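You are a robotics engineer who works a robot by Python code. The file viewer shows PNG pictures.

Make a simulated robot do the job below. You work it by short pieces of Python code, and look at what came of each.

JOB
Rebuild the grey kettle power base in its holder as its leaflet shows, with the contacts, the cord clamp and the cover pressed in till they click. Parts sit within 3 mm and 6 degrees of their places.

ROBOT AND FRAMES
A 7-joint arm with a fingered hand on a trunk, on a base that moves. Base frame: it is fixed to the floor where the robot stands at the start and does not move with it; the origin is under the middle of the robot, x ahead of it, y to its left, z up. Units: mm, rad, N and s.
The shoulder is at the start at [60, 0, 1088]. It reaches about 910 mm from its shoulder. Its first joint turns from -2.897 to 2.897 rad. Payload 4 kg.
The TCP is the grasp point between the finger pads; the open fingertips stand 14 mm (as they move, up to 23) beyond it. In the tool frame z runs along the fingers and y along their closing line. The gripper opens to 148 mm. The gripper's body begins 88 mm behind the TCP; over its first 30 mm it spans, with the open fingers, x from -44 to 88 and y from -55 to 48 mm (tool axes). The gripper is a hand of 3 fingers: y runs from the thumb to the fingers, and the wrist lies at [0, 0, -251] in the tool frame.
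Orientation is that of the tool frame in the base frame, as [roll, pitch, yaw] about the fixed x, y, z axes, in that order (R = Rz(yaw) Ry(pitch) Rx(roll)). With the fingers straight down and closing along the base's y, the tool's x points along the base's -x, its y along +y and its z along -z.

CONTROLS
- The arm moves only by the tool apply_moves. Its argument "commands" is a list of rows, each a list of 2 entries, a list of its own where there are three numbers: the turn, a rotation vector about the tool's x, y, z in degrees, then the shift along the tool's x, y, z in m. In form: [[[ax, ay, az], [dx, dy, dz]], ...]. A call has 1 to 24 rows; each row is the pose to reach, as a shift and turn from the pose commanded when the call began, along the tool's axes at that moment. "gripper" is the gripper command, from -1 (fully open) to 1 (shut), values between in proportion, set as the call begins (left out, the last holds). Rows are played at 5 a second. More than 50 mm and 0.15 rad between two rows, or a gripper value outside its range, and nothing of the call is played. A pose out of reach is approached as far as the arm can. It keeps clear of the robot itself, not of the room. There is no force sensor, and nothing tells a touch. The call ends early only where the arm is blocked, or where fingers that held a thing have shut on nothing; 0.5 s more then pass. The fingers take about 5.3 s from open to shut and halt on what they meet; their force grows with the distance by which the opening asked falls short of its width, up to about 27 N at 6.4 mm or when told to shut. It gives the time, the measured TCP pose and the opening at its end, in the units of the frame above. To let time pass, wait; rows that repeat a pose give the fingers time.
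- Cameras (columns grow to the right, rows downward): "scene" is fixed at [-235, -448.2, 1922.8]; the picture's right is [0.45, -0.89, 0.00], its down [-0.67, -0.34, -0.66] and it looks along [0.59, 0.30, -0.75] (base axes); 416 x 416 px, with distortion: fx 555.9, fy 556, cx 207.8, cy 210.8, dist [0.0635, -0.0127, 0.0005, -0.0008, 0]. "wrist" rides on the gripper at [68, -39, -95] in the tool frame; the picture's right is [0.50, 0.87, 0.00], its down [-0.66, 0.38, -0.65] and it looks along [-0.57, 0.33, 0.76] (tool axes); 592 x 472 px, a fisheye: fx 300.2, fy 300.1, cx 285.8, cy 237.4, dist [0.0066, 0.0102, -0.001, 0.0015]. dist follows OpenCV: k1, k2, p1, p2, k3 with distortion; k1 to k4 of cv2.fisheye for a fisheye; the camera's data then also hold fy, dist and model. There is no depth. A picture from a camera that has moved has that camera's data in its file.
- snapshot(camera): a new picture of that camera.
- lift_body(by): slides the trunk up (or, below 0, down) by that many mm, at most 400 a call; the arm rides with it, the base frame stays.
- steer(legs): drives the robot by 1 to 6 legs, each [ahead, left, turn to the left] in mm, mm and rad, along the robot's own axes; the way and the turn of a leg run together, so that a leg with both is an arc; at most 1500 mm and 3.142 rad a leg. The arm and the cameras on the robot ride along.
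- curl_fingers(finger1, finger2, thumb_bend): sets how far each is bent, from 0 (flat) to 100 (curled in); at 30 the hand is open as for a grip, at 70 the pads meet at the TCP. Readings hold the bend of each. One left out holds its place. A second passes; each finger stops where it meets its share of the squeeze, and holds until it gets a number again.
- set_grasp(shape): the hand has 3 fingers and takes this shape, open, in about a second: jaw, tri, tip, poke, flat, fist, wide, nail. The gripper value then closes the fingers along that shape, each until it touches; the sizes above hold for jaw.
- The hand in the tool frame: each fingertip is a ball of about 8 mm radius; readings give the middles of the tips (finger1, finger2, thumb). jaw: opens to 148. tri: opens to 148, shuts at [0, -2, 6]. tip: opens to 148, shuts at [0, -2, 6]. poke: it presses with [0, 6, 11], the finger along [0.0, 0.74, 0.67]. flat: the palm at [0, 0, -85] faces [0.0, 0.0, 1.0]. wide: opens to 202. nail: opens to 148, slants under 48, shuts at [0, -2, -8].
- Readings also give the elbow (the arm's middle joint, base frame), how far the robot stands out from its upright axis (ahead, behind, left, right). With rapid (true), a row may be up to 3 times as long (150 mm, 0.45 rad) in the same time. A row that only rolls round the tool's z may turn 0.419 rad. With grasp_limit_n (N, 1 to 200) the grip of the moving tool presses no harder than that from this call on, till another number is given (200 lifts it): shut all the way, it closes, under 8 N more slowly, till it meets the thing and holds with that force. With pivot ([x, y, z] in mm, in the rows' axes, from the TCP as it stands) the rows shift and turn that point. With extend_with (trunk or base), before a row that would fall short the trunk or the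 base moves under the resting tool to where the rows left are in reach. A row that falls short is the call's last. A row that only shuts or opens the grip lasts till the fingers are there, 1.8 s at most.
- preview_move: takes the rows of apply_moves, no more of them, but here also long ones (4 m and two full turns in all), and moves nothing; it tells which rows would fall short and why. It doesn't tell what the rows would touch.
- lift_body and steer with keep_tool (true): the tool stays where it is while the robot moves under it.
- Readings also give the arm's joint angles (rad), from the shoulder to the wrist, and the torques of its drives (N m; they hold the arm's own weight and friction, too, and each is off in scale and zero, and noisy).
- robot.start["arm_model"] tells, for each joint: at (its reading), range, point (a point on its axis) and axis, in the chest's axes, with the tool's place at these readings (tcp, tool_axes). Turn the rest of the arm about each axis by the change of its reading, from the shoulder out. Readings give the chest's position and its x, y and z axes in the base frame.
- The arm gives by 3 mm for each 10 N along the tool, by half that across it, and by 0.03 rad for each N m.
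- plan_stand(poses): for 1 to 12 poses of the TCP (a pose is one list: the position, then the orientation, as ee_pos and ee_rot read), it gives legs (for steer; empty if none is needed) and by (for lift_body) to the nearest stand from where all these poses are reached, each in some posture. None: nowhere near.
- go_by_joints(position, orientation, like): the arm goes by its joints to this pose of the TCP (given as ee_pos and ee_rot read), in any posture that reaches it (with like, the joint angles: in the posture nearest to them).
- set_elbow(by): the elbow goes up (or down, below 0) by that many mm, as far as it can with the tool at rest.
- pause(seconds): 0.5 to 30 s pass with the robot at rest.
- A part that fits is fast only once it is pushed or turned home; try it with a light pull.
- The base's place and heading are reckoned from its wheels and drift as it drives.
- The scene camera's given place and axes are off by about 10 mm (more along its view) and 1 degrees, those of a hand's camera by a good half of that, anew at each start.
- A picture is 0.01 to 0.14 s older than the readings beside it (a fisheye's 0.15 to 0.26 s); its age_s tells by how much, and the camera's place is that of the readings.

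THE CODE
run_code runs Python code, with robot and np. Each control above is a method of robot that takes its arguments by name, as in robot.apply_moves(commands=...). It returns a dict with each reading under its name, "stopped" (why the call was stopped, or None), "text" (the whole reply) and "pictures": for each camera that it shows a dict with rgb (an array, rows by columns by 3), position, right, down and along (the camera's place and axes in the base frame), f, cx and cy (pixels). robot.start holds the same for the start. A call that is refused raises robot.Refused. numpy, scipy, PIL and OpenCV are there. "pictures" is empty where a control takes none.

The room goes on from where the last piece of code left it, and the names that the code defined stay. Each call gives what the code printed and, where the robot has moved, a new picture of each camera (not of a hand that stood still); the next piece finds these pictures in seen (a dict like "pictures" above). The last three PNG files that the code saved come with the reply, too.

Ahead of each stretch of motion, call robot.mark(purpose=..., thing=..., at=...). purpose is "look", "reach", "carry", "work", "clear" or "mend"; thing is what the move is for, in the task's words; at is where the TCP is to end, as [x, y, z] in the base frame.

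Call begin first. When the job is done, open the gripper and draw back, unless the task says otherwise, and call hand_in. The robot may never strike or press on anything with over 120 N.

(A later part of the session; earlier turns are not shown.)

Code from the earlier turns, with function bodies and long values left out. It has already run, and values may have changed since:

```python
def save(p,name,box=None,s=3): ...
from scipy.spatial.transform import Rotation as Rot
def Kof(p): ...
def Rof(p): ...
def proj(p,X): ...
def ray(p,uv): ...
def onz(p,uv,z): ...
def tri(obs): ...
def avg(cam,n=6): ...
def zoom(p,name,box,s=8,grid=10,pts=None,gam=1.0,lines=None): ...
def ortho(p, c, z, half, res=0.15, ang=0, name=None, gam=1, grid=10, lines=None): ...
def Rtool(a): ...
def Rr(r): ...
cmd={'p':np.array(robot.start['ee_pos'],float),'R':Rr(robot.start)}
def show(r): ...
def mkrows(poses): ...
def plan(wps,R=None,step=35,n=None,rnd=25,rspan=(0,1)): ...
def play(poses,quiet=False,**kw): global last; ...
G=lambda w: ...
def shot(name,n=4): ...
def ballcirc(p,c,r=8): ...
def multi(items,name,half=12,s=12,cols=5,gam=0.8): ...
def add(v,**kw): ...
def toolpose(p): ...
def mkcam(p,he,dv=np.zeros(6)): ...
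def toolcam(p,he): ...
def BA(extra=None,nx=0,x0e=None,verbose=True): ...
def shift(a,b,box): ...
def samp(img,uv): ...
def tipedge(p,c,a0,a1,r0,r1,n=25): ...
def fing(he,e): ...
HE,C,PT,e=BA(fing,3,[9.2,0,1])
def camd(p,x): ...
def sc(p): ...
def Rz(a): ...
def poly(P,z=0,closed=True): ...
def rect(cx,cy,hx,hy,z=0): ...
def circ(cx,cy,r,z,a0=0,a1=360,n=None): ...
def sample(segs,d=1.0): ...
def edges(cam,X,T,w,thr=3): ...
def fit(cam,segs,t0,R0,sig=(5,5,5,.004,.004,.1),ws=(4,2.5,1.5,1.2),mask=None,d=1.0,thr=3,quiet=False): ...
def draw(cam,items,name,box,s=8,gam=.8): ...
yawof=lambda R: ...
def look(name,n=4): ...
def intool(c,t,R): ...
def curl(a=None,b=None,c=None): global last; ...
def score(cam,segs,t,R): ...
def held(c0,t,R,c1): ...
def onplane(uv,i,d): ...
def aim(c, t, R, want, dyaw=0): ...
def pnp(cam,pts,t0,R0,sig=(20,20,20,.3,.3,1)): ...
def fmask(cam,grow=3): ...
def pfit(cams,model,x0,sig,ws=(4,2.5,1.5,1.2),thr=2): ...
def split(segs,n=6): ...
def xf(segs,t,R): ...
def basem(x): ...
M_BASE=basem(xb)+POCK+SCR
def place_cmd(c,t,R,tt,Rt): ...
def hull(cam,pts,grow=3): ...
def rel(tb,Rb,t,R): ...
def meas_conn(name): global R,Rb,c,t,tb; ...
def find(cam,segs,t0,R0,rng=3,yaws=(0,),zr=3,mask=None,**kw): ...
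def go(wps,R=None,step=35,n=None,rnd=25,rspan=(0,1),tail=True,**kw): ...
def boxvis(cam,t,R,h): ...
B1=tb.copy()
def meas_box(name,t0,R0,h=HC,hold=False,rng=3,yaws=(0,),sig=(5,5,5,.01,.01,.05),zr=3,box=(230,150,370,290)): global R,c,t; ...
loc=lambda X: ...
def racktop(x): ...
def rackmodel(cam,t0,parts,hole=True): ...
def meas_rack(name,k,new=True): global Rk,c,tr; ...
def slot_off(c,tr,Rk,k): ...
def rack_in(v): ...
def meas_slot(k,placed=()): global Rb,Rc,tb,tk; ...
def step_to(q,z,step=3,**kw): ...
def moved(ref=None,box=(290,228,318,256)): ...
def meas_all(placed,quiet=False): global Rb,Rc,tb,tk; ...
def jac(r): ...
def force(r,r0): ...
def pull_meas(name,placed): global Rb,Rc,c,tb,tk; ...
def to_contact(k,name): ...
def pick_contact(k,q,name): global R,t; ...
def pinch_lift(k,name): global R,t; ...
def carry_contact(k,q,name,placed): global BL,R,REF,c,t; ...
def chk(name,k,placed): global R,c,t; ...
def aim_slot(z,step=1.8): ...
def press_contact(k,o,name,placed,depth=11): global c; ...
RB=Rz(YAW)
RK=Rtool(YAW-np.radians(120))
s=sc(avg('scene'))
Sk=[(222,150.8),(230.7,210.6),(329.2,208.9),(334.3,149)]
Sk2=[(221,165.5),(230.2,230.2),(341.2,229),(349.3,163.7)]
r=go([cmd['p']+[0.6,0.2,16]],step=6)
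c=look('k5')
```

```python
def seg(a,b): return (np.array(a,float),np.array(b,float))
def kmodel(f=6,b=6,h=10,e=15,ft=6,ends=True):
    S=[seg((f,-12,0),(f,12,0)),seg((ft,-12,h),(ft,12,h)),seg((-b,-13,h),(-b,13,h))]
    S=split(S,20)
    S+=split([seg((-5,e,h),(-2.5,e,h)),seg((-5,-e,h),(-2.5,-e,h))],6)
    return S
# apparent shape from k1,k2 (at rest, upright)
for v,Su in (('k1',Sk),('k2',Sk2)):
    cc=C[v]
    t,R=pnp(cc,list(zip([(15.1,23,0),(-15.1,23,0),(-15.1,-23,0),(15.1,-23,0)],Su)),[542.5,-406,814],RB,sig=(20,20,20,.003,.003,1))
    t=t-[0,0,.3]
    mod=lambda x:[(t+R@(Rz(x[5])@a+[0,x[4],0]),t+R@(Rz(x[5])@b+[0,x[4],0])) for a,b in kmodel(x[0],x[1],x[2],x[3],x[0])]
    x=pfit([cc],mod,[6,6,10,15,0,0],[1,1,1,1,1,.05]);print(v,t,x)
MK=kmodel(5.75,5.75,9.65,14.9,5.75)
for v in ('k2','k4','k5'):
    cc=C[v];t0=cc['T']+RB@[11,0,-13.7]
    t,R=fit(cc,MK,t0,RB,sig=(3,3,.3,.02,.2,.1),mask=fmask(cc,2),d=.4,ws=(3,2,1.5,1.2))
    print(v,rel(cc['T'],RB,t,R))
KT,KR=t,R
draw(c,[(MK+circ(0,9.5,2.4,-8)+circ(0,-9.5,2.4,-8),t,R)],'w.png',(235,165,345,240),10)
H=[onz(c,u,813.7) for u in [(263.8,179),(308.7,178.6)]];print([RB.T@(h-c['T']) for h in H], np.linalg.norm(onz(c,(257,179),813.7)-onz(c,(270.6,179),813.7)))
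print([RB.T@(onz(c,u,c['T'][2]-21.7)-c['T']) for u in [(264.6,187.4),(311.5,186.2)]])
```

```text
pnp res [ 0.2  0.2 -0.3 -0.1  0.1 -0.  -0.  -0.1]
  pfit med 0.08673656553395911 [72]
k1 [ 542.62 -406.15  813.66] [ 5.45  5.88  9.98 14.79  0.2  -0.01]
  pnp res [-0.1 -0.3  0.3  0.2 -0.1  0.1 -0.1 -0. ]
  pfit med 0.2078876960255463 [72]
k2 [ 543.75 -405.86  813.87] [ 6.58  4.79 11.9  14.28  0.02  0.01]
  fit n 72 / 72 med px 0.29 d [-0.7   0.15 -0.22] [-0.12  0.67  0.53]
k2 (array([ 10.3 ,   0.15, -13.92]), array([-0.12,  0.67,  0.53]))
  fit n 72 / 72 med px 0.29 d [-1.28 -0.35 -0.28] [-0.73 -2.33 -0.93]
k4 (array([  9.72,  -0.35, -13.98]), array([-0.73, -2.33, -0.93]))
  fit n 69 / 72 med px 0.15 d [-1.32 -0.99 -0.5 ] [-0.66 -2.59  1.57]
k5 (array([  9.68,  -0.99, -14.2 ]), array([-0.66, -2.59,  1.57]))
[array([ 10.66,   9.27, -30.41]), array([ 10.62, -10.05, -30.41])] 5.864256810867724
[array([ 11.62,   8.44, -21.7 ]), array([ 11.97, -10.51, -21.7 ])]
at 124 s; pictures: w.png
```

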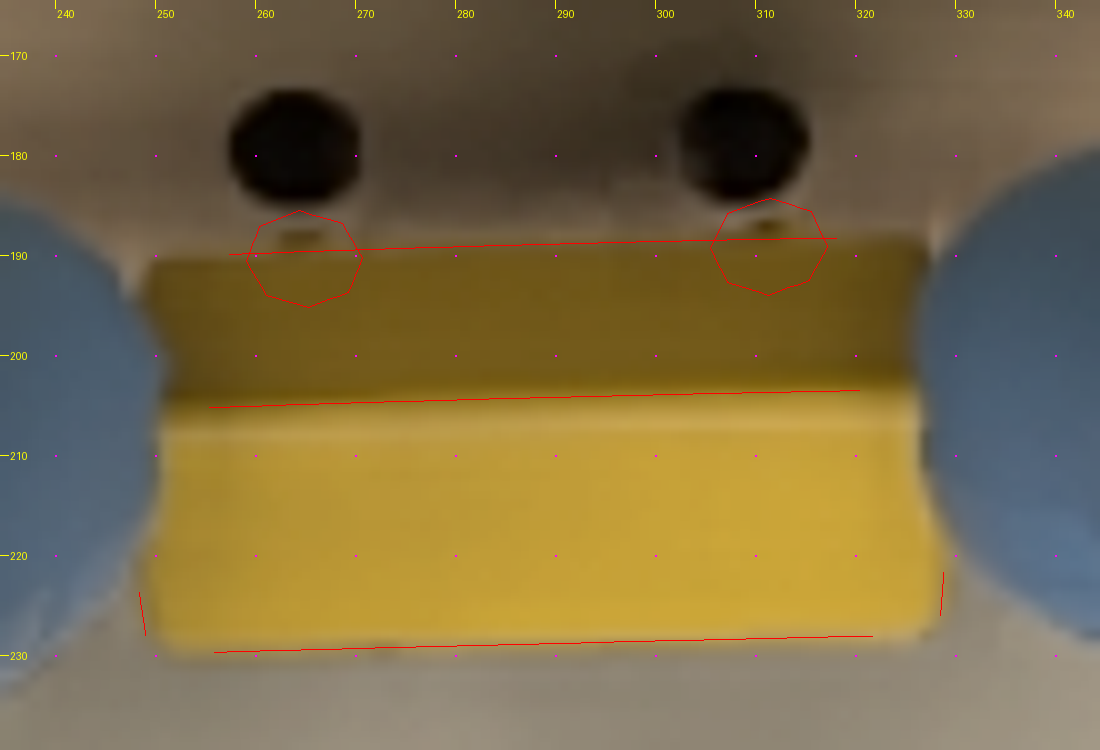

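```python
for z in (815,820,825,830):
    print(z,[np.linalg.norm((onz(s,u,z)-B1)[:2]).round(1) for u in [(236,334.6),(235,339.2)]])
RK2=Rz(np.radians(-1.3))@RK
pin=c['R'].T@RB@np.array([10.1,-1.0,-22.])
Bk=np.array([425.6,-225.8,827.4])
tgt=Bk+RB@[-44,0,5.08]
dR=RK2@RK.T
p=tgt+[0,0,8]-dR@c['R']@pin+np.array([-.5,-.5,.7]);print(p)
robot.mark(purpose='carry',thing='cord clamp',at=[float(p[0]),float(p[1]),850.])
r=go([[520,-396,886],[p[0]+4,p[1]-6,896],p],RK2,rnd=30)
c=look('k6');zoom(c,'w.png',(190,110,380,250),6,gam=.8)
```

```text
815 [np.float64(68.3), np.float64(79.9)]
820 [np.float64(71.2), np.float64(82.7)]
825 [np.float64(74.0), np.float64(85.5)]
830 [np.float64(76.8), np.float64(88.2)]
[ 371.15 -230.17  863.18]
t 126.3 stopped None pos [370.6, -228.7, 862.0] cmd [ 371.15 -230.17  863.18] yaw -116.01 z [    5.    -3. -1000.] grip 26.9 bend [61.0, 56.0, 62.0] 
 tips [[21.6, 11.6, 6.0], [-28.0, 17.3, 6.3], [0.0, -24.1, 7.2]] tq [-0.44, -12.85, -4.64, -3.4, -0.05, -0.02, 0.03] q [-0.194, 0.771, -1.033, 2.117, 0.953, 0.824, 0.581]
at 126 s; pictures: scene, wrist, w.png
```

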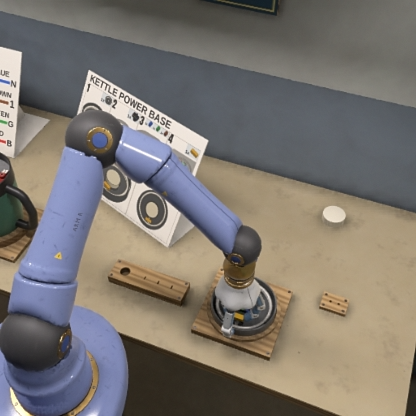

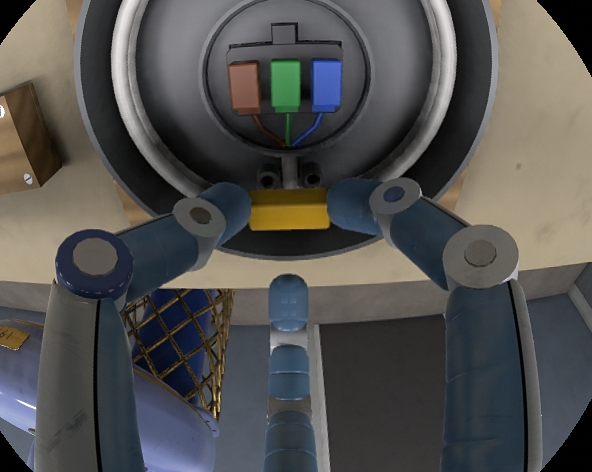

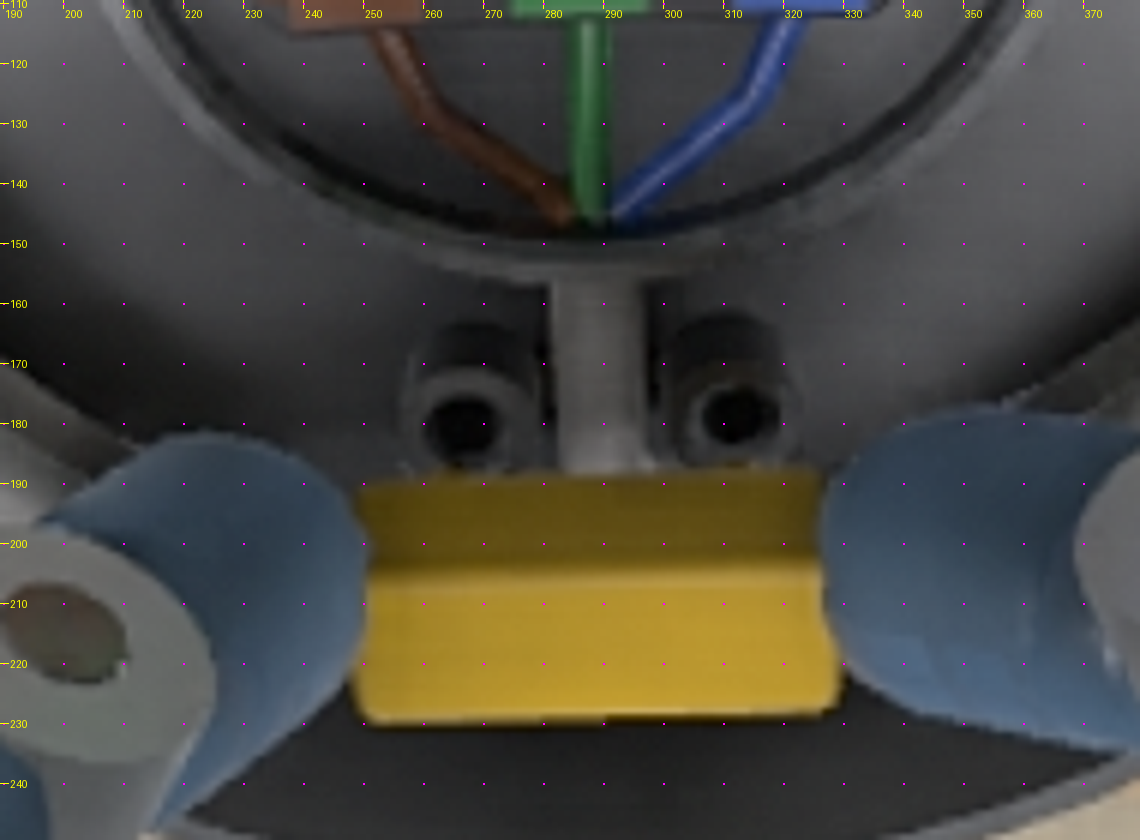

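```python
c=look('k6',8)
def kmask(c,t,R): return fmask(c)|hull(c,t+np.array([(a,b,z) for a in(-6,6) for b in(-15,15) for z in(0,10)])@R.T)
def kmeas(c,tb=None):
    t,R=held(C['k5'],KT,KR,c)
    t,R=fit(c,MK,t,R,sig=(3,3,.3,.02,.2,.1),mask=fmask(c,2),d=.4,ws=(3,2,1.5,1.2))
    tb,Rb=find(c,M_BASE,Bk,RB,mask=kmask(c,t,R),sig=(5,5,5,.01,.01,.01))
    print('base',tb,np.degrees(Rot.from_matrix(Rb).as_rotvec()))
    print('clamp in hand',rel(c['T'],c['R']@C['k5']['R'].T@RB,t,R))
    print('clamp in base',rel(tb,Rb,t,R),'pins',Rb.T@(t+R@[0,0,-8]-tb))
    return t,R,tb,Rb
t,R,tb,Rb=kmeas(c)
draw(c,[(M_BASE,tb,Rb),(MK,t,R)],'w.png',(190,0,390,240),5,gam=.6)
draw(c,[(circ(-44,9.5,3,5.08,n=20)+circ(-44,-9.5,3,5.08,n=20),tb,Rb)],'b.png',(245,155,335,200),12,gam=.5)
print([Rb.T@(onz(c,u,tb[2]+5.08)-tb) for u in [(266.5,181),(312.5,179.3)]])
```

```text
fit n 70 / 72 med px 0.18 d [ 0.5  -0.19  0.31] [-0.16 -2.51  0.23]
  fit n 427 / 803 med px 0.11 d [ 0.15 -0.18 -0.14] [0.06 0.1  0.1 ]
base [ 424.77 -225.47  827.86] [0.05 0.1  5.5 ]
clamp in hand (array([ 10.18,  -1.17, -13.86]), array([-0.8 , -5.09,  1.81]))
clamp in base (array([-44.33,   0.86,  20.3 ]), array([-1.08, -5.13,  0.34])) pins [-43.62   0.71  12.34]
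[array([-43.89,  10.02,   5.  ]), array([-43.81,  -9.63,   5.02])]
at 126 s; pictures: w.png, b.png
```

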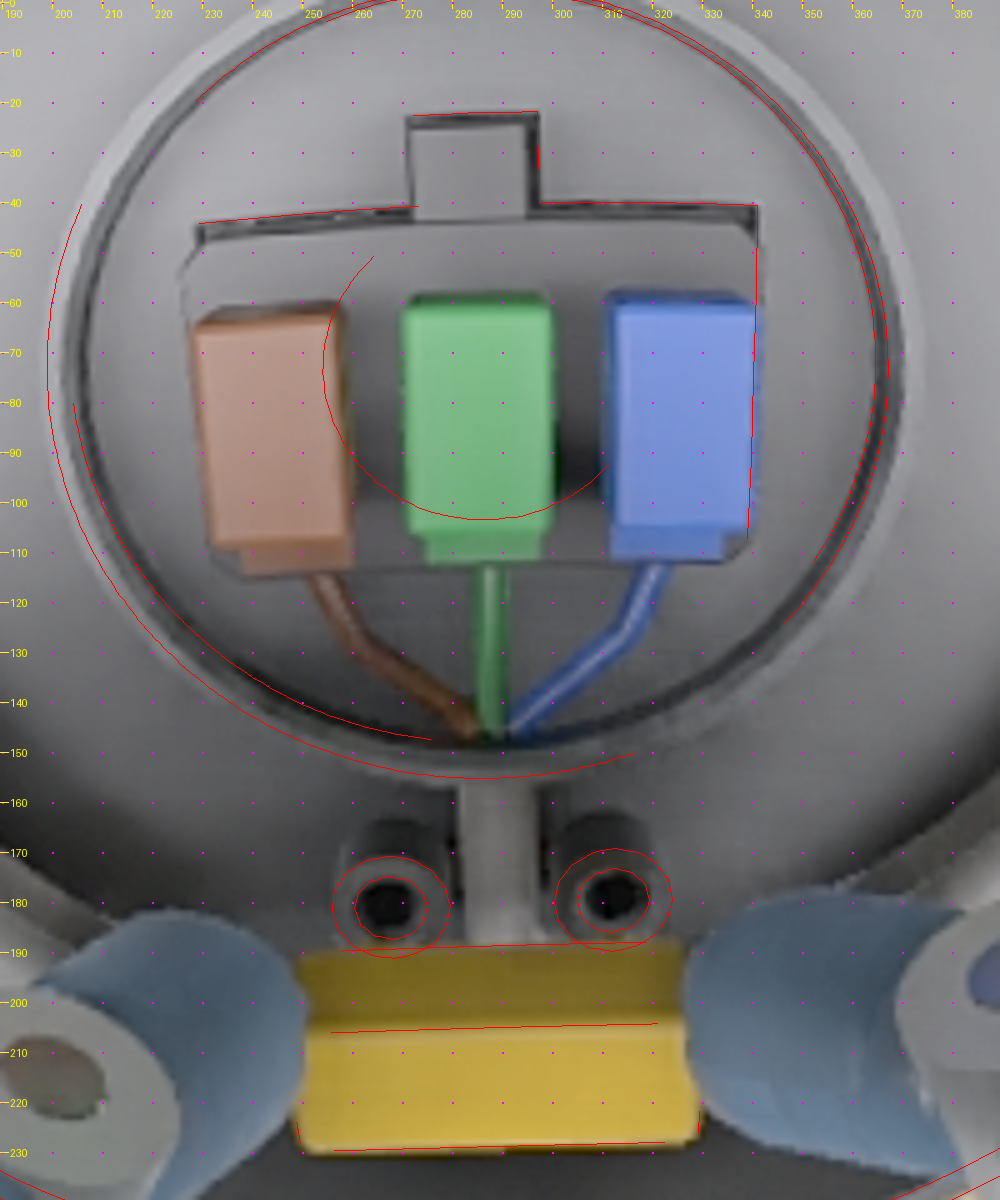

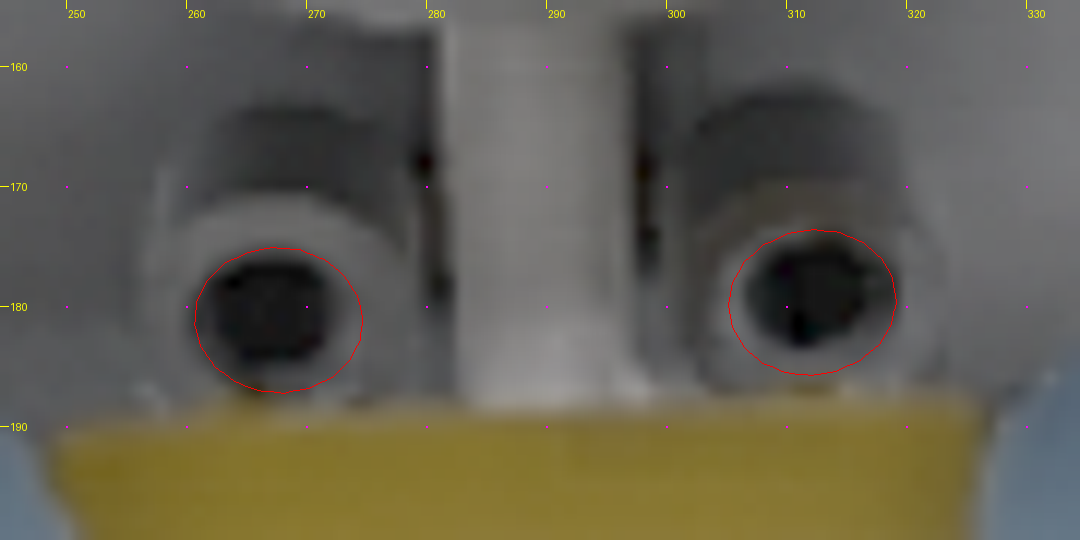

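```python
r0=r
r=go([cmd['p']+RB@[0,-.65,-6.6]],n=3)
c=look('k7',6);t,R,tb,Rb=kmeas(c);print(force(r,r0))
draw(c,[(circ(-44,9.5,3,5.08,n=20)+circ(-44,-9.5,3,5.08,n=20),tb,Rb)],'b.png',(235,160,345,240),10,gam=.5)
```

```text
t 127.4 stopped None pos [372.5, -229.2, 855.1] cmd [ 371.21 -230.81  856.58] yaw -116.01 z [    3.    -3. -1000.] grip 26.9 bend [61.0, 56.0, 62.0] 
 tips [[21.6, 11.6, 6.0], [-28.0, 17.3, 6.3], [0.0, -24.1, 7.2]] tq [-0.45, -13.1, -4.64, -3.41, 0.05, -0.05, 0.01] q [-0.182, 0.78, -1.016, 2.119, 0.969, 0.812, 0.569]
  fit n 71 / 72 med px 0.31 d [ 0.91 -0.16  0.48] [-0.3  -3.74  0.76]
  fit n 405 / 803 med px 0.11 d [-0.13  0.11  0.04] [0.02 0.09 0.1 ]
base [ 425.96 -225.71  827.44] [0.01 0.1  5.5 ]
clamp in hand (array([ 10.58,  -1.12, -13.67]), array([-0.93, -6.32,  2.34]))
clamp in base (array([-44.18,   0.75,  14.32]), array([-1.23, -6.27,  0.87])) pins [-43.3    0.58   6.37]
[-0.04 -0.18 -0.6 ]
at 127 s; pictures: scene, wrist, b.png
```

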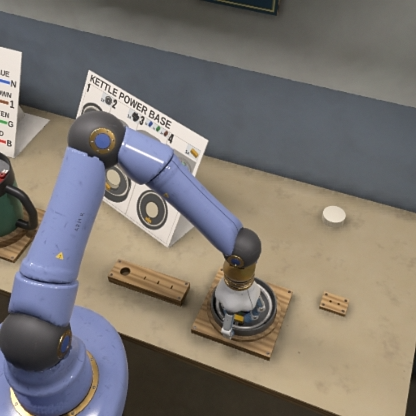

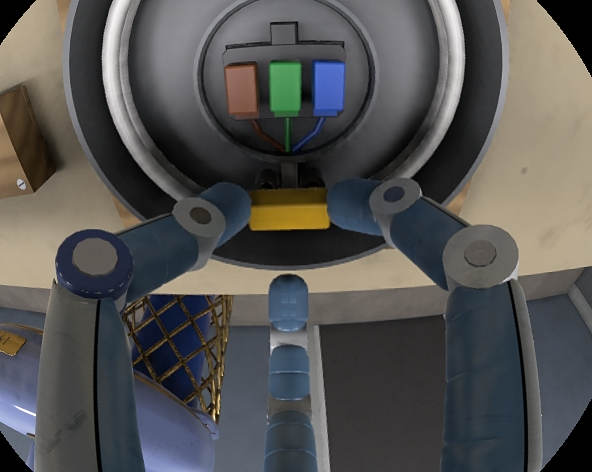

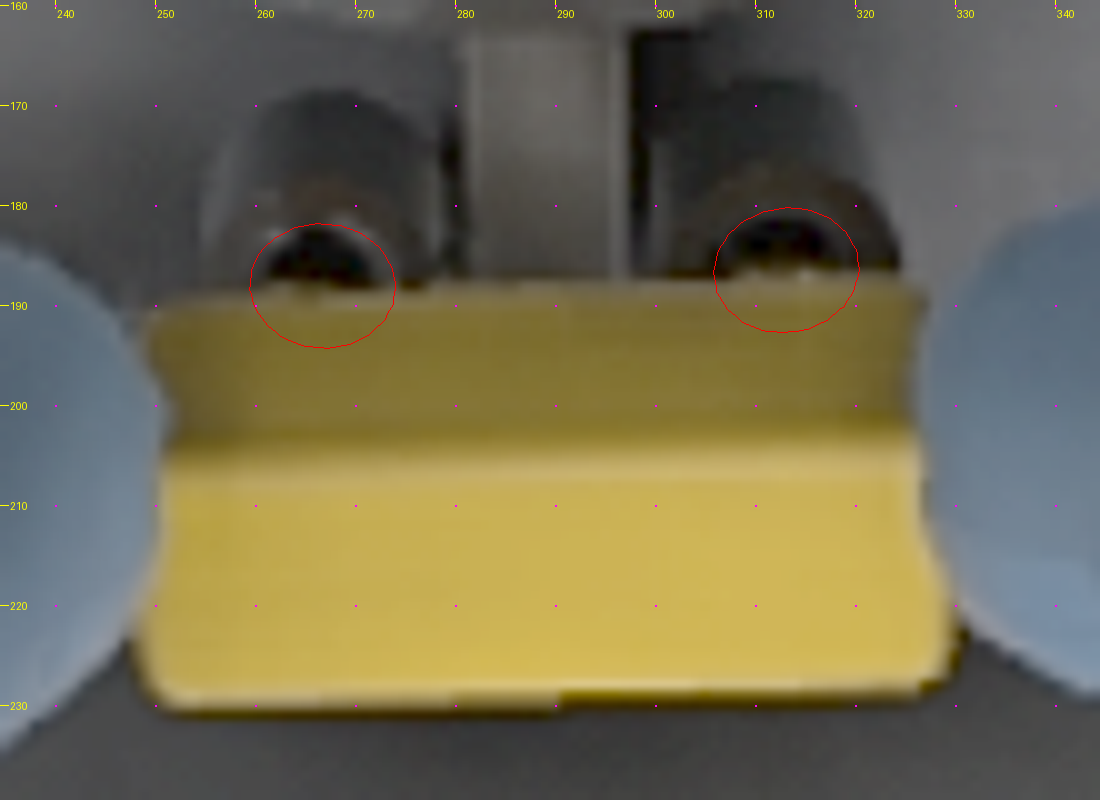

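```python
r0=r;p0=cmd['p'].copy()
r=go([p0+RB@[0,-.6,-.9],p0+RB@[0,-.6,-5.2]],n=4,rnd=.3)
c=look('k8',6);t,R,tb,Rb=kmeas(c);print(force(r,r0))
draw(c,[(circ(-44,9.5,3,5.08,n=20)+circ(-44,-9.5,3,5.08,n=20),tb,Rb)],'b.png',(235,160,345,240),10,gam=.5)
```

```text
t 128.7 stopped None pos [372.3, -231.5, 849.7] cmd [ 371.27 -231.41  851.38] yaw -116.01 z [    3.    -2. -1000.] grip 26.9 bend [61.0, 56.0, 62.0] 
 tips [[21.6, 11.6, 6.0], [-28.0, 17.3, 6.3], [0.0, -24.1, 7.2]] tq [-0.23, -12.93, -4.41, -3.36, 0.03, -0.1, 0.06] q [-0.168, 0.791, -1.0, 2.117, 0.981, 0.803, 0.559]
  fit n 67 / 72 med px 0.28 d [ 0.89 -0.13  0.68] [-0.01 -2.35  0.6 ]
  fit n 389 / 803 med px 0.12 d [ 0.17  0.2  -0.16] [ 0.05  0.13 -0.04]
base [ 425.75 -226.59  827.24] [0.04 0.14 5.36]
clamp in hand (array([ 10.55,  -1.09, -13.48]), array([-0.65, -4.94,  2.18]))
clamp in base (array([-44.05,  -0.38,   9.34]), array([-0.92, -4.94,  0.85])) pins [-43.36  -0.51   1.37]
[-0.08  0.25  0.97]
at 129 s; pictures: scene, wrist, b.png
```

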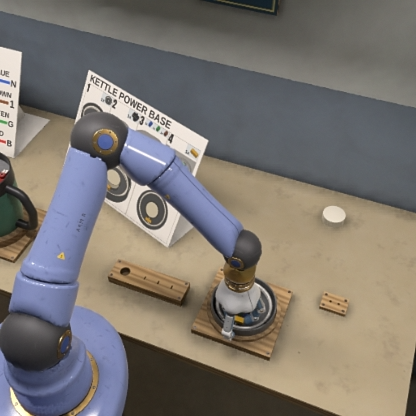

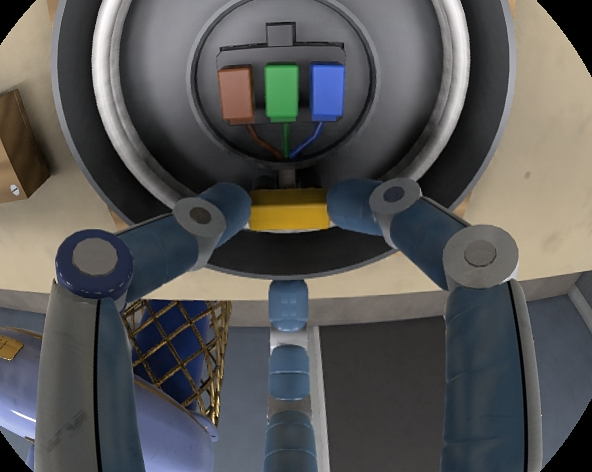

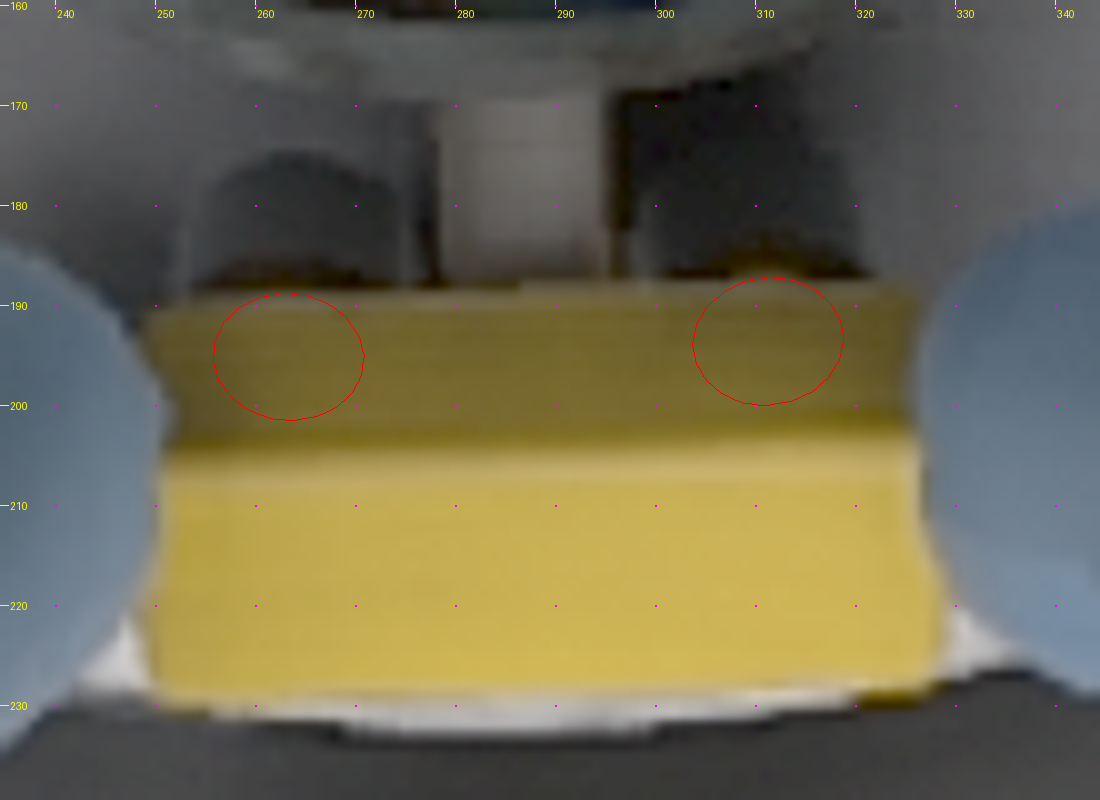

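```python
r=go([cmd['p']+RB@[0,.2,-1.6]],n=1)
robot.mark(purpose='clear',thing='cord clamp',at=[float(cmd['p'][0]),float(cmd['p'][1]),872.])
r=curl(57.5,None,57.5)
r=go([[cmd['p'][0],cmd['p'][1],872]],step=10)
c=look('k9',6)
def kmeas2(c,z0=6.1):
    t=Bk+RB@[-44,0,z0]
    tb,Rb=find(c,M_BASE,Bk,RB,mask=kmask(c,t,RB),sig=(5,5,5,.01,.01,.01))
    t,R=fit(c,MK,tb+Rb@[-44,0,z0],Rb,sig=(.3,1,3,.02,.03,.1),mask=fmask(c,2),d=.4,ws=(4,3,2,1.5,1.2))
    print('base',tb,np.degrees(Rot.from_matrix(Rb).as_rotvec()))
    print('clamp in base',rel(tb,Rb,t,R),'T in base',Rb.T@(c['T']-tb))
    return t,R,tb,Rb
t,R,tb,Rb=kmeas2(c)
draw(c,[(MK,t,R)],'b.png',(220,120,360,230),8,gam=.6)
```

```text
t 129.4 stopped None pos [371.9, -231.2, 848.8] cmd [ 371.25 -231.21  849.78] yaw -116.01 z [    3.    -2. -1000.] grip 26.9 bend [61.0, 56.0, 62.0] 
 tips [[21.6, 11.6, 6.0], [-28.0, 17.3, 6.3], [0.0, -24.1, 7.2]] tq [0.12, -12.33, -4.3, -3.75, 0.11, -0.14, 0.03] q [-0.166, 0.792, -0.997, 2.117, 0.984, 0.801, 0.557]
t 130.4 stopped None pos [372.0, -231.3, 848.7] cmd [ 371.25 -231.21  849.78] yaw -116.01 z [    3.    -2. -1000.] grip 39.5 bend [57.0, 56.0, 58.0] 
 tips [[26.5, 14.6, 6.0], [-28.0, 17.3, 6.3], [-0.5, -32.0, 6.2]] tq [-0.21, -12.83, -4.51, -3.35, 0.01, -0.05, 0.04] q [-0.166, 0.792, -0.997, 2.117, 0.984, 0.799, 0.557]
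t 131.6 stopped None pos [371.3, -230.1, 871.8] cmd [ 371.25 -231.21  872.  ] yaw -116.01 z [    5.    -4. -1000.] grip 40.4 bend [57.0, 56.0, 57.0] 
 tips [[28.6, 15.9, 6.2], [-28.0, 17.3, 6.3], [-0.5, -32.0, 6.2]] tq [-0.25, -12.27, -4.38, -3.81, 0.01, 0.0, 0.05] q [-0.204, 0.752, -1.051, 2.112, 0.923, 0.84, 0.6]
  fit n 427 / 803 med px 0.19 d [ 0.07 -0.05  0.01] [-0.3  -0.2  -0.91]
  fit n 72 / 72 med px 0.27 d [-0.46 -0.85  0.34] [ 0.51 -1.73 -0.03]
base [ 425.67 -225.84  828.61] [-0.29 -0.22  4.49]
clamp in base (array([-44.46,  -0.85,   6.44]), array([ 0.51, -1.73, -0.03])) T in base [-53.91  -0.12  43.23]
at 132 s; pictures: scene, wrist, b.png
```

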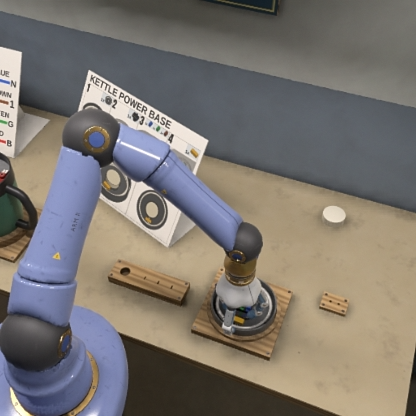

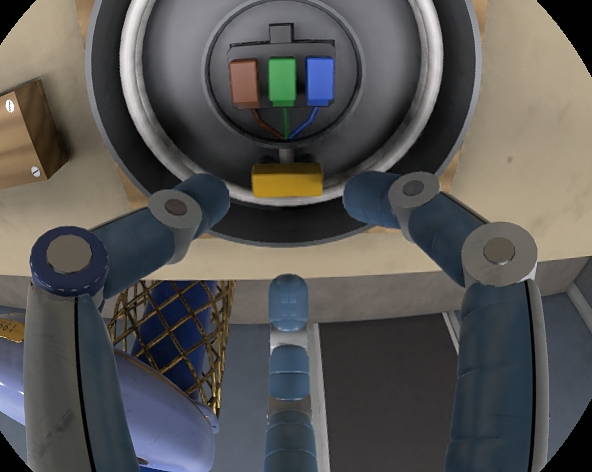

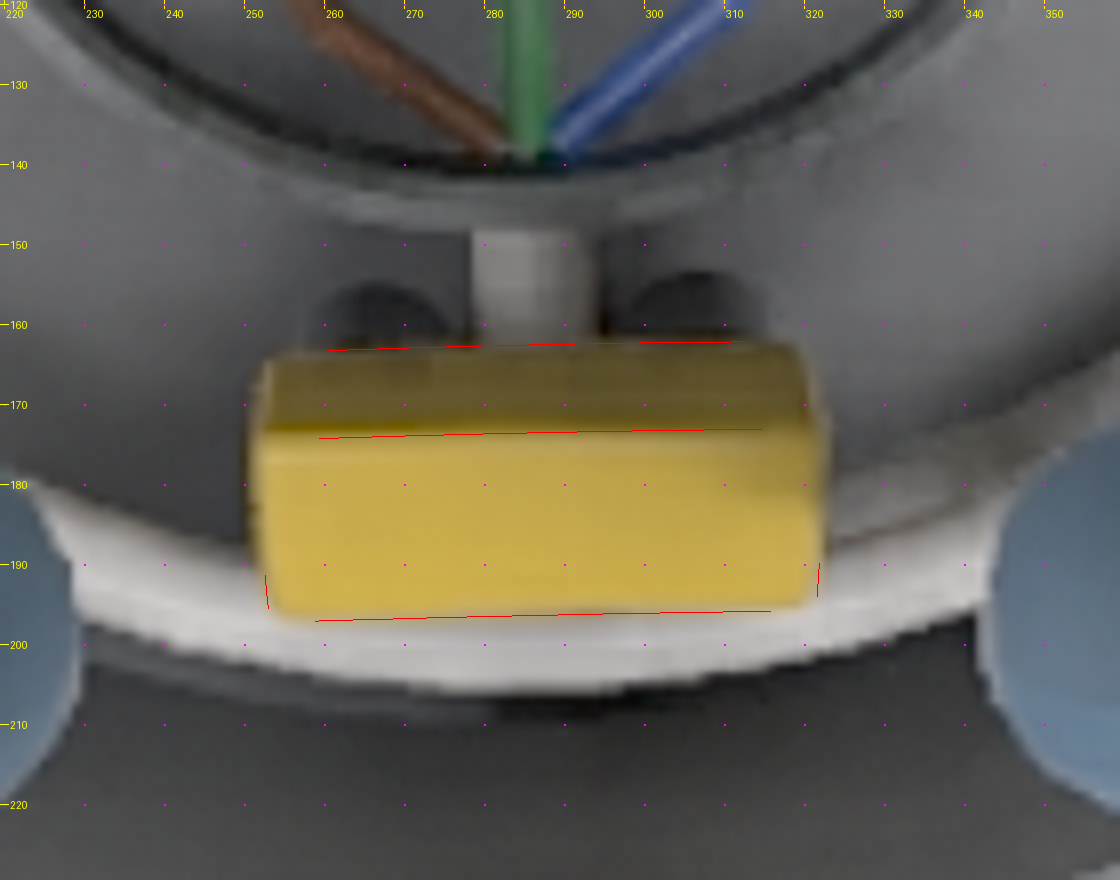

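```python
c=look('k9',10)
def kmeas2(c,z0=6.1):
    t=Bk+RB@[-44,0,z0]
    tb,Rb=find(c,M_BASE,Bk,RB,yaws=(-.6,0,.6),mask=kmask(c,t,RB),sig=(5,5,5,.01,.01,.02))
    t,R=fit(c,MK,tb+Rb@[-44,0,z0],Rb,sig=(.02,1,3,.02,.002,.1),mask=fmask(c,2),d=.4,ws=(4,3,2,1.5,1.2))
    print('base',tb,np.degrees(Rot.from_matrix(Rb).as_rotvec()))
    print('clamp in base',rel(tb,Rb,t,R),'T in base',Rb.T@(c['T']-tb))
    return t,R,tb,Rb
t,R,tb,Rb=kmeas2(c)
draw(c,[(M_BASE,tb,Rb),(MK,t,R)],'b.png',(80,0,490,260),3,gam=.6)
print(c['age_s'] if 'age_s' in c else None, yawof(c['R']))
```

```text
fit n 426 / 803 med px 0.20 d [0.   0.02 0.02] [-0.41 -0.31 -1.22]
  fit n 71 / 72 med px 0.29 d [-0.   -1.22  1.32] [ 0.29 -0.05  0.71]
base [ 425.6  -225.78  828.62] [-0.4  -0.33  4.18]
clamp in base (array([-44.  ,  -1.22,   7.42]), array([ 0.29, -0.05,  0.71])) T in base [-53.76  -0.56  43.32]
0.182 -25.98800874910154
at 132 s; pictures: b.png
```

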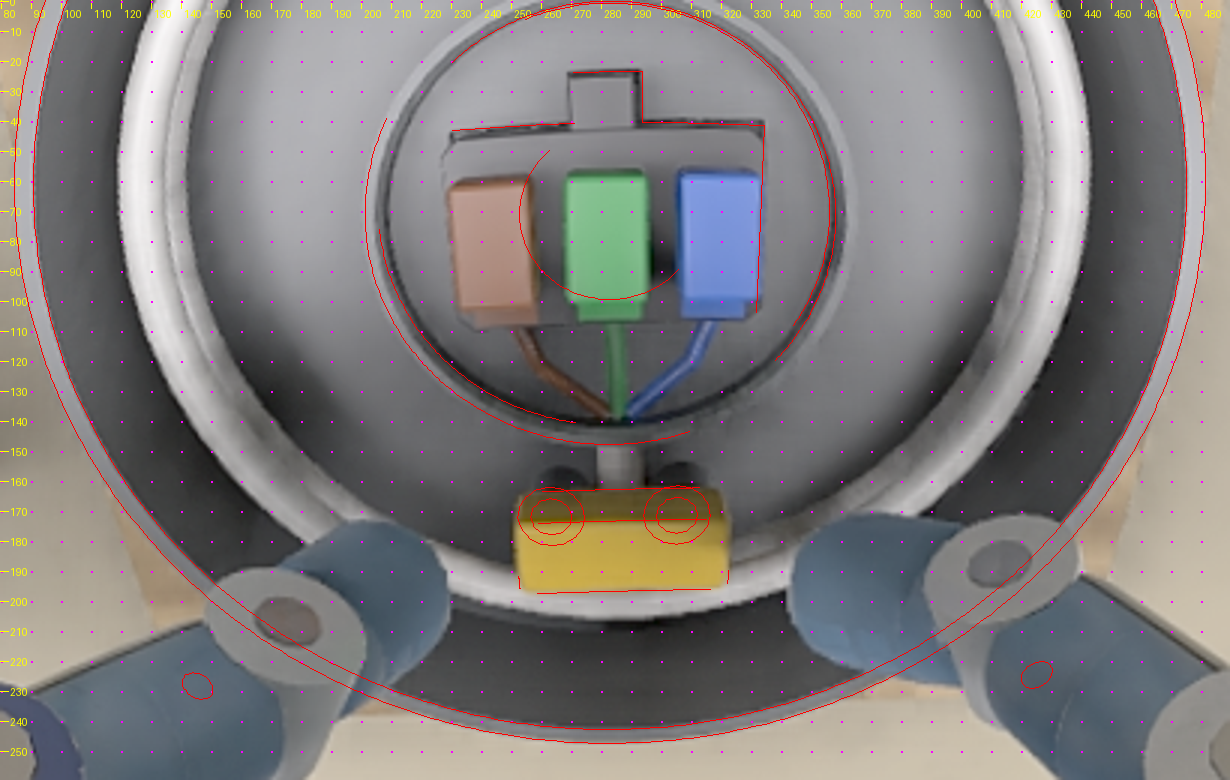

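```python
c6=C['k6'];t6,R6,tb6,Rb6=kmeas(c6)
def m2(x):
    S=circ(0,0,x[0],23.2,50,310)+circ(0,0,x[1],23.2,50,310)+circ(0,0,x[2],4.8)+circ(0,0,x[3],4.8,60,300)+circ(0,0,x[4],0)
    for i,y in enumerate((14,0,-14)):
        a=x[5+4*i:9+4*i];S+=split(rect(a[0],y+a[1],a[2],a[3],17.3),10)
    S+=split([seg((-33,x[17],2),(-37,x[17],2)),seg((-33,x[18],2),(-37,x[18],2))],8)
    return S
x2=pfit([c6],lambda x:[(tb6+Rb6@a,tb6+Rb6@b) for a,b in m2(x)],[70.9,73.8,29.7,32.2,29.7]+[0,0,8,5]*3+[3,-3],[1]*19,ws=(2.5,1.5,1.2,1.2));print(x2)
M2=m2(x2)
def kmeas2(c,z0=6.1):
    t=Bk+RB@[-44,0,z0]
    tb,Rb=find(c,M2,Bk,RB,mask=kmask(c,t,RB),sig=(5,5,5,.005,.005,.005))
    t,R=fit(c,MK,tb+Rb@[-44,0,z0],Rb,sig=(.02,1,3,.02,.002,.1),mask=fmask(c,2),d=.4,ws=(4,3,2,1.5,1.2))
    print('base',tb,np.degrees(Rot.from_matrix(Rb).as_rotvec()))
    print('clamp in base',rel(tb,Rb,t,R),'T in base',Rb.T@(c['T']-tb))
    return t,R,tb,Rb
t,R,tb,Rb=kmeas2(c)
draw(c,[(M2,tb,Rb),(MK,t,R)],'b.png',(80,0,490,260),3,gam=.6)
```

```text
fit n 70 / 72 med px 0.18 d [ 0.5  -0.19  0.31] [-0.16 -2.51  0.23]
  fit n 427 / 803 med px 0.11 d [ 0.15 -0.18 -0.14] [0.06 0.1  0.1 ]
base [ 424.77 -225.47  827.86] [0.05 0.1  5.5 ]
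clamp in hand (array([ 10.18,  -1.17, -13.86]), array([-0.8 , -5.09,  1.81]))
clamp in base (array([-44.33,   0.86,  20.3 ]), array([-1.08, -5.13,  0.34])) pins [-43.62   0.71  12.34]
Traceback (most recent call last):
  File "code91", line 9, in <module>
    x2=pfit([c6],lambda x:[(tb6+Rb6@a,tb6+Rb6@b) for a,b in m2(x)],[70.9,73.8,29.7,32.2,29.7]+[0,0,8,5]*3+[3,-3],[1]*19,ws=(2.5,1.5,1.2,1.2));print(x2)
  File "code27", line 19, in pfit
    s=least_squares(f,x,loss='cauchy',f_scale=max(1,w/1.2),x_scale=sig);x=s.x
  File "code27", line 18, in f
    X,_=pts(x);return np.concatenate([((proj(c,X[ok])-e[ok])*n[ok]).sum(1)/.4 for c,(e,n,ok) in zip(cams,E)]+[(x-x0)/sig])
                                               ~^^^^
IndexError: boolean index did not match indexed array along axis 0; size of axis is 715 but size of corresponding boolean axis is 716
at 132 s; pictures: none, as the robot has not moved
```

```python
def m2(x):
    S=circ(0,0,x[0],23.2,50,310,150)+circ(0,0,x[1],23.2,50,310,150)+circ(0,0,x[2],4.8,n=80)+circ(0,0,x[3],4.8,60,300,60)+circ(0,0,x[4],0,n=80)
    for i,y in enumerate((14,0,-14)):
        a=x[5+4*i:9+4*i];S+=split(rect(a[0],y+a[1],a[2],a[3],17.3),10)
    S+=split([seg((-33,x[17],2),(-37,x[17],2)),seg((-33,x[18],2),(-37,x[18],2))],8)
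    return S
print([Rb6.T@(onz(c6,u,tb6[2]+17.3)-tb6) for u in [(228,64.5),(259,107),(270,60.5),(300,106),(312,60),(340,105)]])
x2=pfit([c6],lambda x:[(tb6+Rb6@a,tb6+Rb6@b) for a,b in m2(x)],[70.9,73.8,29.7,32.2,29.7]+[0,.8,8.5,5.2,0,0,8.5,5.2,0,-.8,8.5,5.2]+[3,-3],[1]*19,ws=(2.5,1.5,1.2,1.2));print(x2)
M2=m2(x2)
def kmeas2(c,z0=6.1):
    t=Bk+RB@[-44,0,z0]
    tb,Rb=find(c,M2,Bk,RB,mask=kmask(c,t,RB),sig=(5,5,5,.005,.005,.005))
    t,R=fit(c,MK,tb+Rb@[-44,0,z0],Rb,sig=(.02,1,3,.02,.002,.1),mask=fmask(c,2),d=.4,ws=(4,3,2,1.5,1.2))
    print('base',tb,np.degrees(Rot.from_matrix(Rb).as_rotvec()))
    print('clamp in base',rel(tb,Rb,t,R),'T in base',Rb.T@(c['T']-tb))
    return t,R,tb,Rb
t,R,tb,Rb=kmeas2(c)
draw(c,[(M2,tb,Rb),(MK,t,R)],'b.png',(80,0,490,260),3,gam=.6)
```

```text
[array([ 7.62, 18.62, 17.29]), array([-7.84,  9.69, 17.28]), array([ 7.89,  5.18, 17.31]), array([-8.07, -4.  , 17.29]), array([ 7.68, -8.05, 17.32]), array([ -7.75, -17.5 ,  17.3 ])]
  pfit med 0.19109861634317543 [507]
[70.89 73.75 29.03 31.22 30.1   0.52  0.46  8.07  4.72  0.46  0.07  8.15  5.27  0.5  -0.63  8.09  5.37  3.34 -2.95]
  fit n 513 / 656 med px 0.20 d [ 0.22 -0.14 -0.04] [-0.07  0.1   0.05]
  fit n 67 / 72 med px 0.30 d [-0.   -0.19  1.62] [-0.05 -0.05 -0.34]
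base [ 425.84 -225.92  828.56] [-0.07  0.1   5.45]
clamp in base (array([-44.  ,  -0.19,   7.72]), array([-0.05, -0.05, -0.34])) T in base [-54.29   1.06  42.99]
at 132 s; pictures: b.png
```

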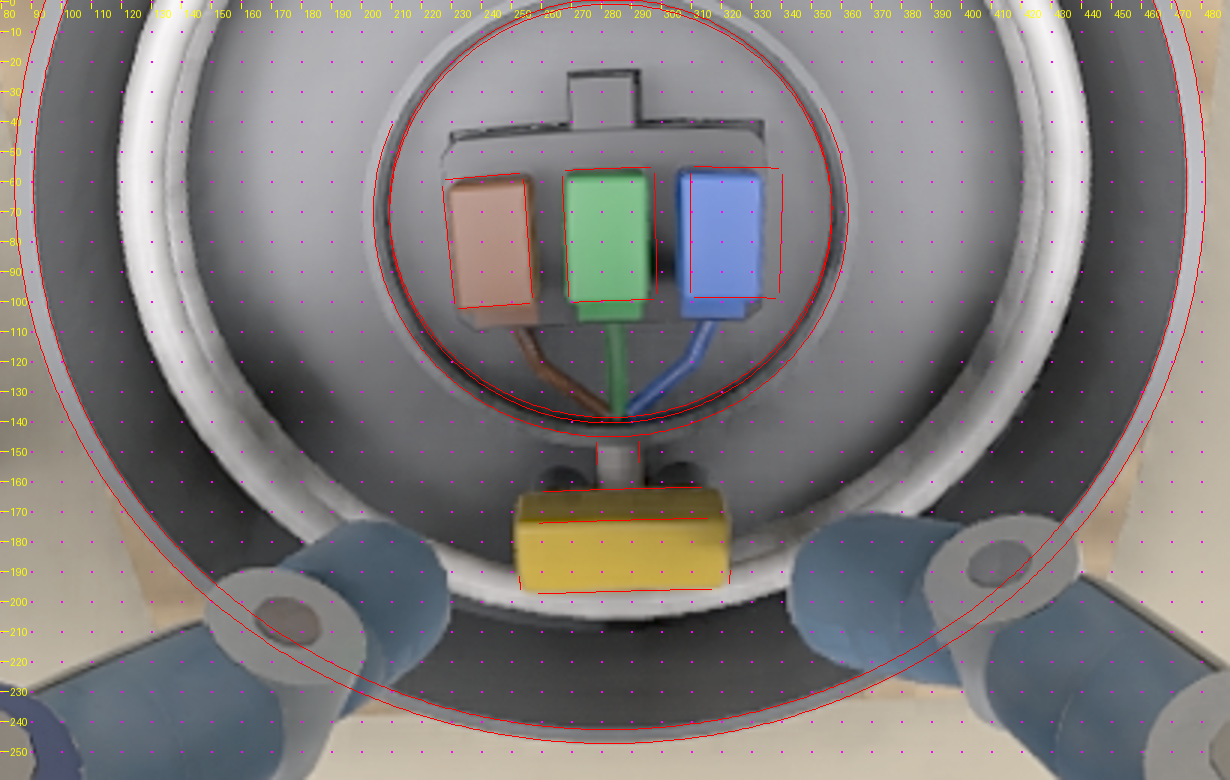

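```python
x2=pfit([c6],lambda x:[(tb6+Rb6@a,tb6+Rb6@b) for a,b in m2(x)],[70.9,73.8,29.7,32.2,29.7]+[0,0,8,4.7,0,0.5,8,4.7,0,1.2,8,4.7]+[3,-3],[1]*19,ws=(1.5,1.2,1.2));print(x2)
M2=m2(x2);t,R,tb,Rb=kmeas2(c)
p=cmd['p']+RB@[6.3,-.7,0]
robot.mark(purpose='work',thing='cord clamp',at=[float(p[0]),float(p[1]),856.])
r=go([[p[0],p[1],869.5],[p[0],p[1],863]],n=8,rnd=2,gripper=1,grasp_limit_n=10)
c=look('k10',6);zoom(c,'b.png',(190,120,390,280),6,gam=.7)
```

```text
pfit med 0.1703199912426432 [547]
[70.89 73.74 29.77 32.77 30.1   0.48  0.1   8.03  4.36 -0.06  0.68  7.62  4.67 -0.04  1.18  7.55  4.42  3.34 -2.96]
  fit n 550 / 656 med px 0.20 d [ 0.19 -0.17 -0.05] [-0.    0.1  -0.02]
  fit n 70 / 72 med px 0.31 d [-0.   -0.2   1.61] [-0.01 -0.06 -0.53]
base [ 425.8  -225.95  828.55] [-0.01  0.1   5.38]
clamp in base (array([-44.  ,  -0.2 ,   7.71]), array([-0.01, -0.06, -0.53])) T in base [-54.25   1.06  43.  ]
t 134.0 stopped None pos [378.7, -231.7, 862.3] cmd [ 377.59 -231.31  863.  ] yaw -116.01 z [    3.    -2. -1000.] grip 0.1 bend [70.0, 69.0, 70.0] 
 tips [[5.9, 3.6, 7.2], [-9.1, 5.0, 6.4], [-0.3, -5.7, 7.2]] tq [-0.31, -12.85, -4.53, -3.61, 0.03, -0.06, 0.04] q [-0.187, 0.777, -1.023, 2.094, 0.942, 0.831, 0.6]
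at 134 s; pictures: scene, wrist, b.png
```

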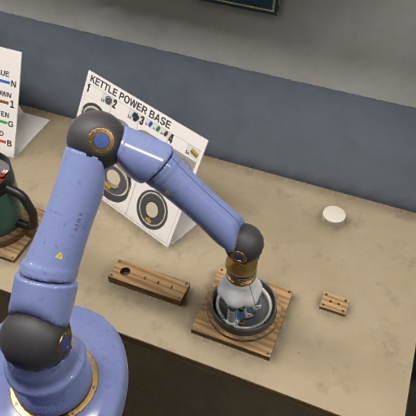

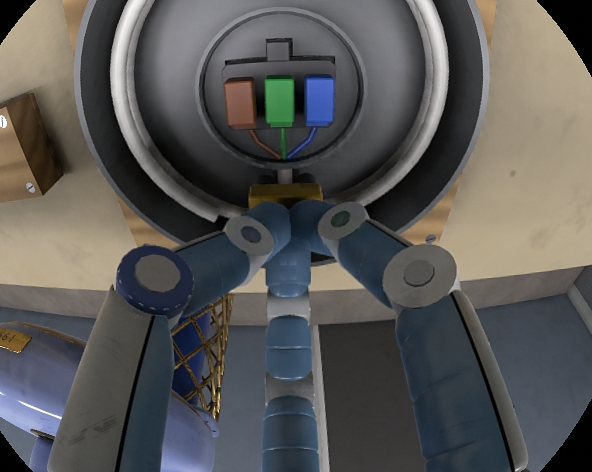

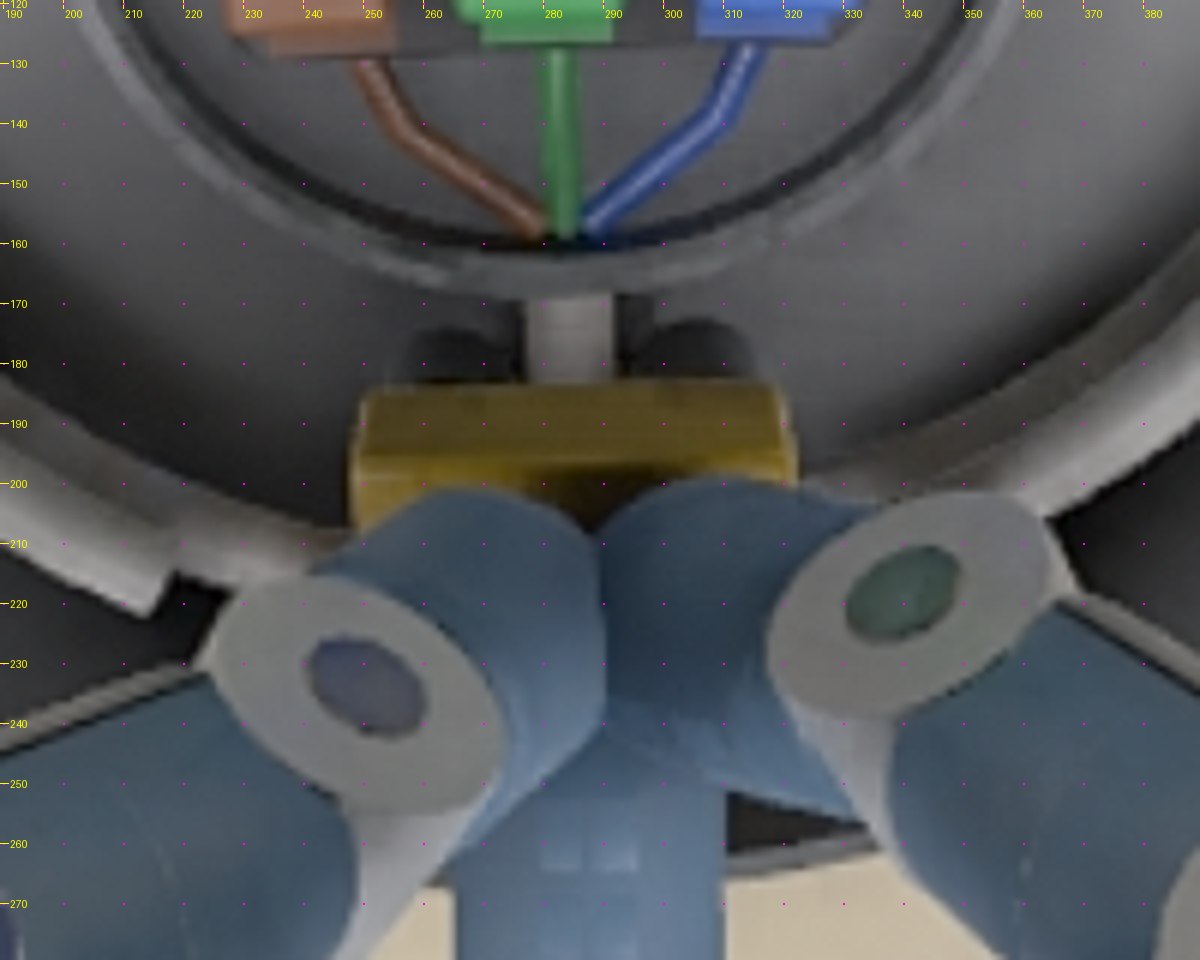

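```python
MKF=split([seg((5.75,-12,0),(5.75,12,0)),seg((5.75,-12,9.65),(5.75,12,9.65))],30)
def kmeas3(c,z0=6.1):
    t=Bk+RB@[-44,0,z0]
    tb,Rb=find(c,M2,Bk,RB,mask=kmask(c,t,RB),sig=(5,5,5,.005,.005,.005),quiet=True)
    t,R=fit(c,MKF,tb+Rb@[-44,0,z0],Rb,sig=(.02,.01,3,.02,.002,.002),mask=fmask(c,2),d=.4,ws=(4,3,2,1.5,1.2))
    print('base',tb,np.degrees(Rot.from_matrix(Rb).as_rotvec()))
    print('clamp in base',rel(tb,Rb,t,R),'T in base',Rb.T@(c['T']-tb))
    return t,R,tb,Rb
kmeas3(c);r0=r
r=go([[p[0],p[1],848]],n=6)
print('F',force(r,r0))
c=look('k11',6);t,R,tb,Rb=kmeas3(c);zoom(c,'b.png',(190,120,390,280),6,gam=.7)
```

```text
fit n 42 / 60 med px 0.15 d [-0.    0.    1.11] [-1.14  0.04 -0.02]
base [ 425.44 -226.24  827.48] [0.06 0.18 5.71]
clamp in base (array([-44.  ,   0.  ,   7.21]), array([-1.14,  0.04, -0.02])) T in base [-48.4    0.3   34.81]
t 135.7 stopped None pos [378.6, -230.7, 855.3] cmd [ 377.59 -231.31  848.  ] yaw -115.78 z [   11.    -5. -1000.] grip 0.1 bend [70.0, 70.0, 70.0] 
 tips [[4.9, 4.4, 5.9], [-5.9, 3.8, 5.7], [0.3, -5.8, 5.8]] tq [0.44, -4.7, 0.13, 2.32, -0.7, -0.02, 0.03] q [-0.171, 0.784, -1.0, 2.096, 0.967, 0.81, 0.583]
F [ 3.69  0.1  26.37]
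  fit n 50 / 60 med px 0.32 d [ 0.   -0.   -0.56] [-1.03 -0.   -0.02]
base [ 425.42 -225.45  826.85] [-0.   -0.02  5.76]
clamp in base (array([-44.  ,  -0.  ,   5.54]), array([-1.03, -0.  , -0.02])) T in base [-47.22  -0.18  28.78]
at 136 s; pictures: scene, wrist, b.png
```

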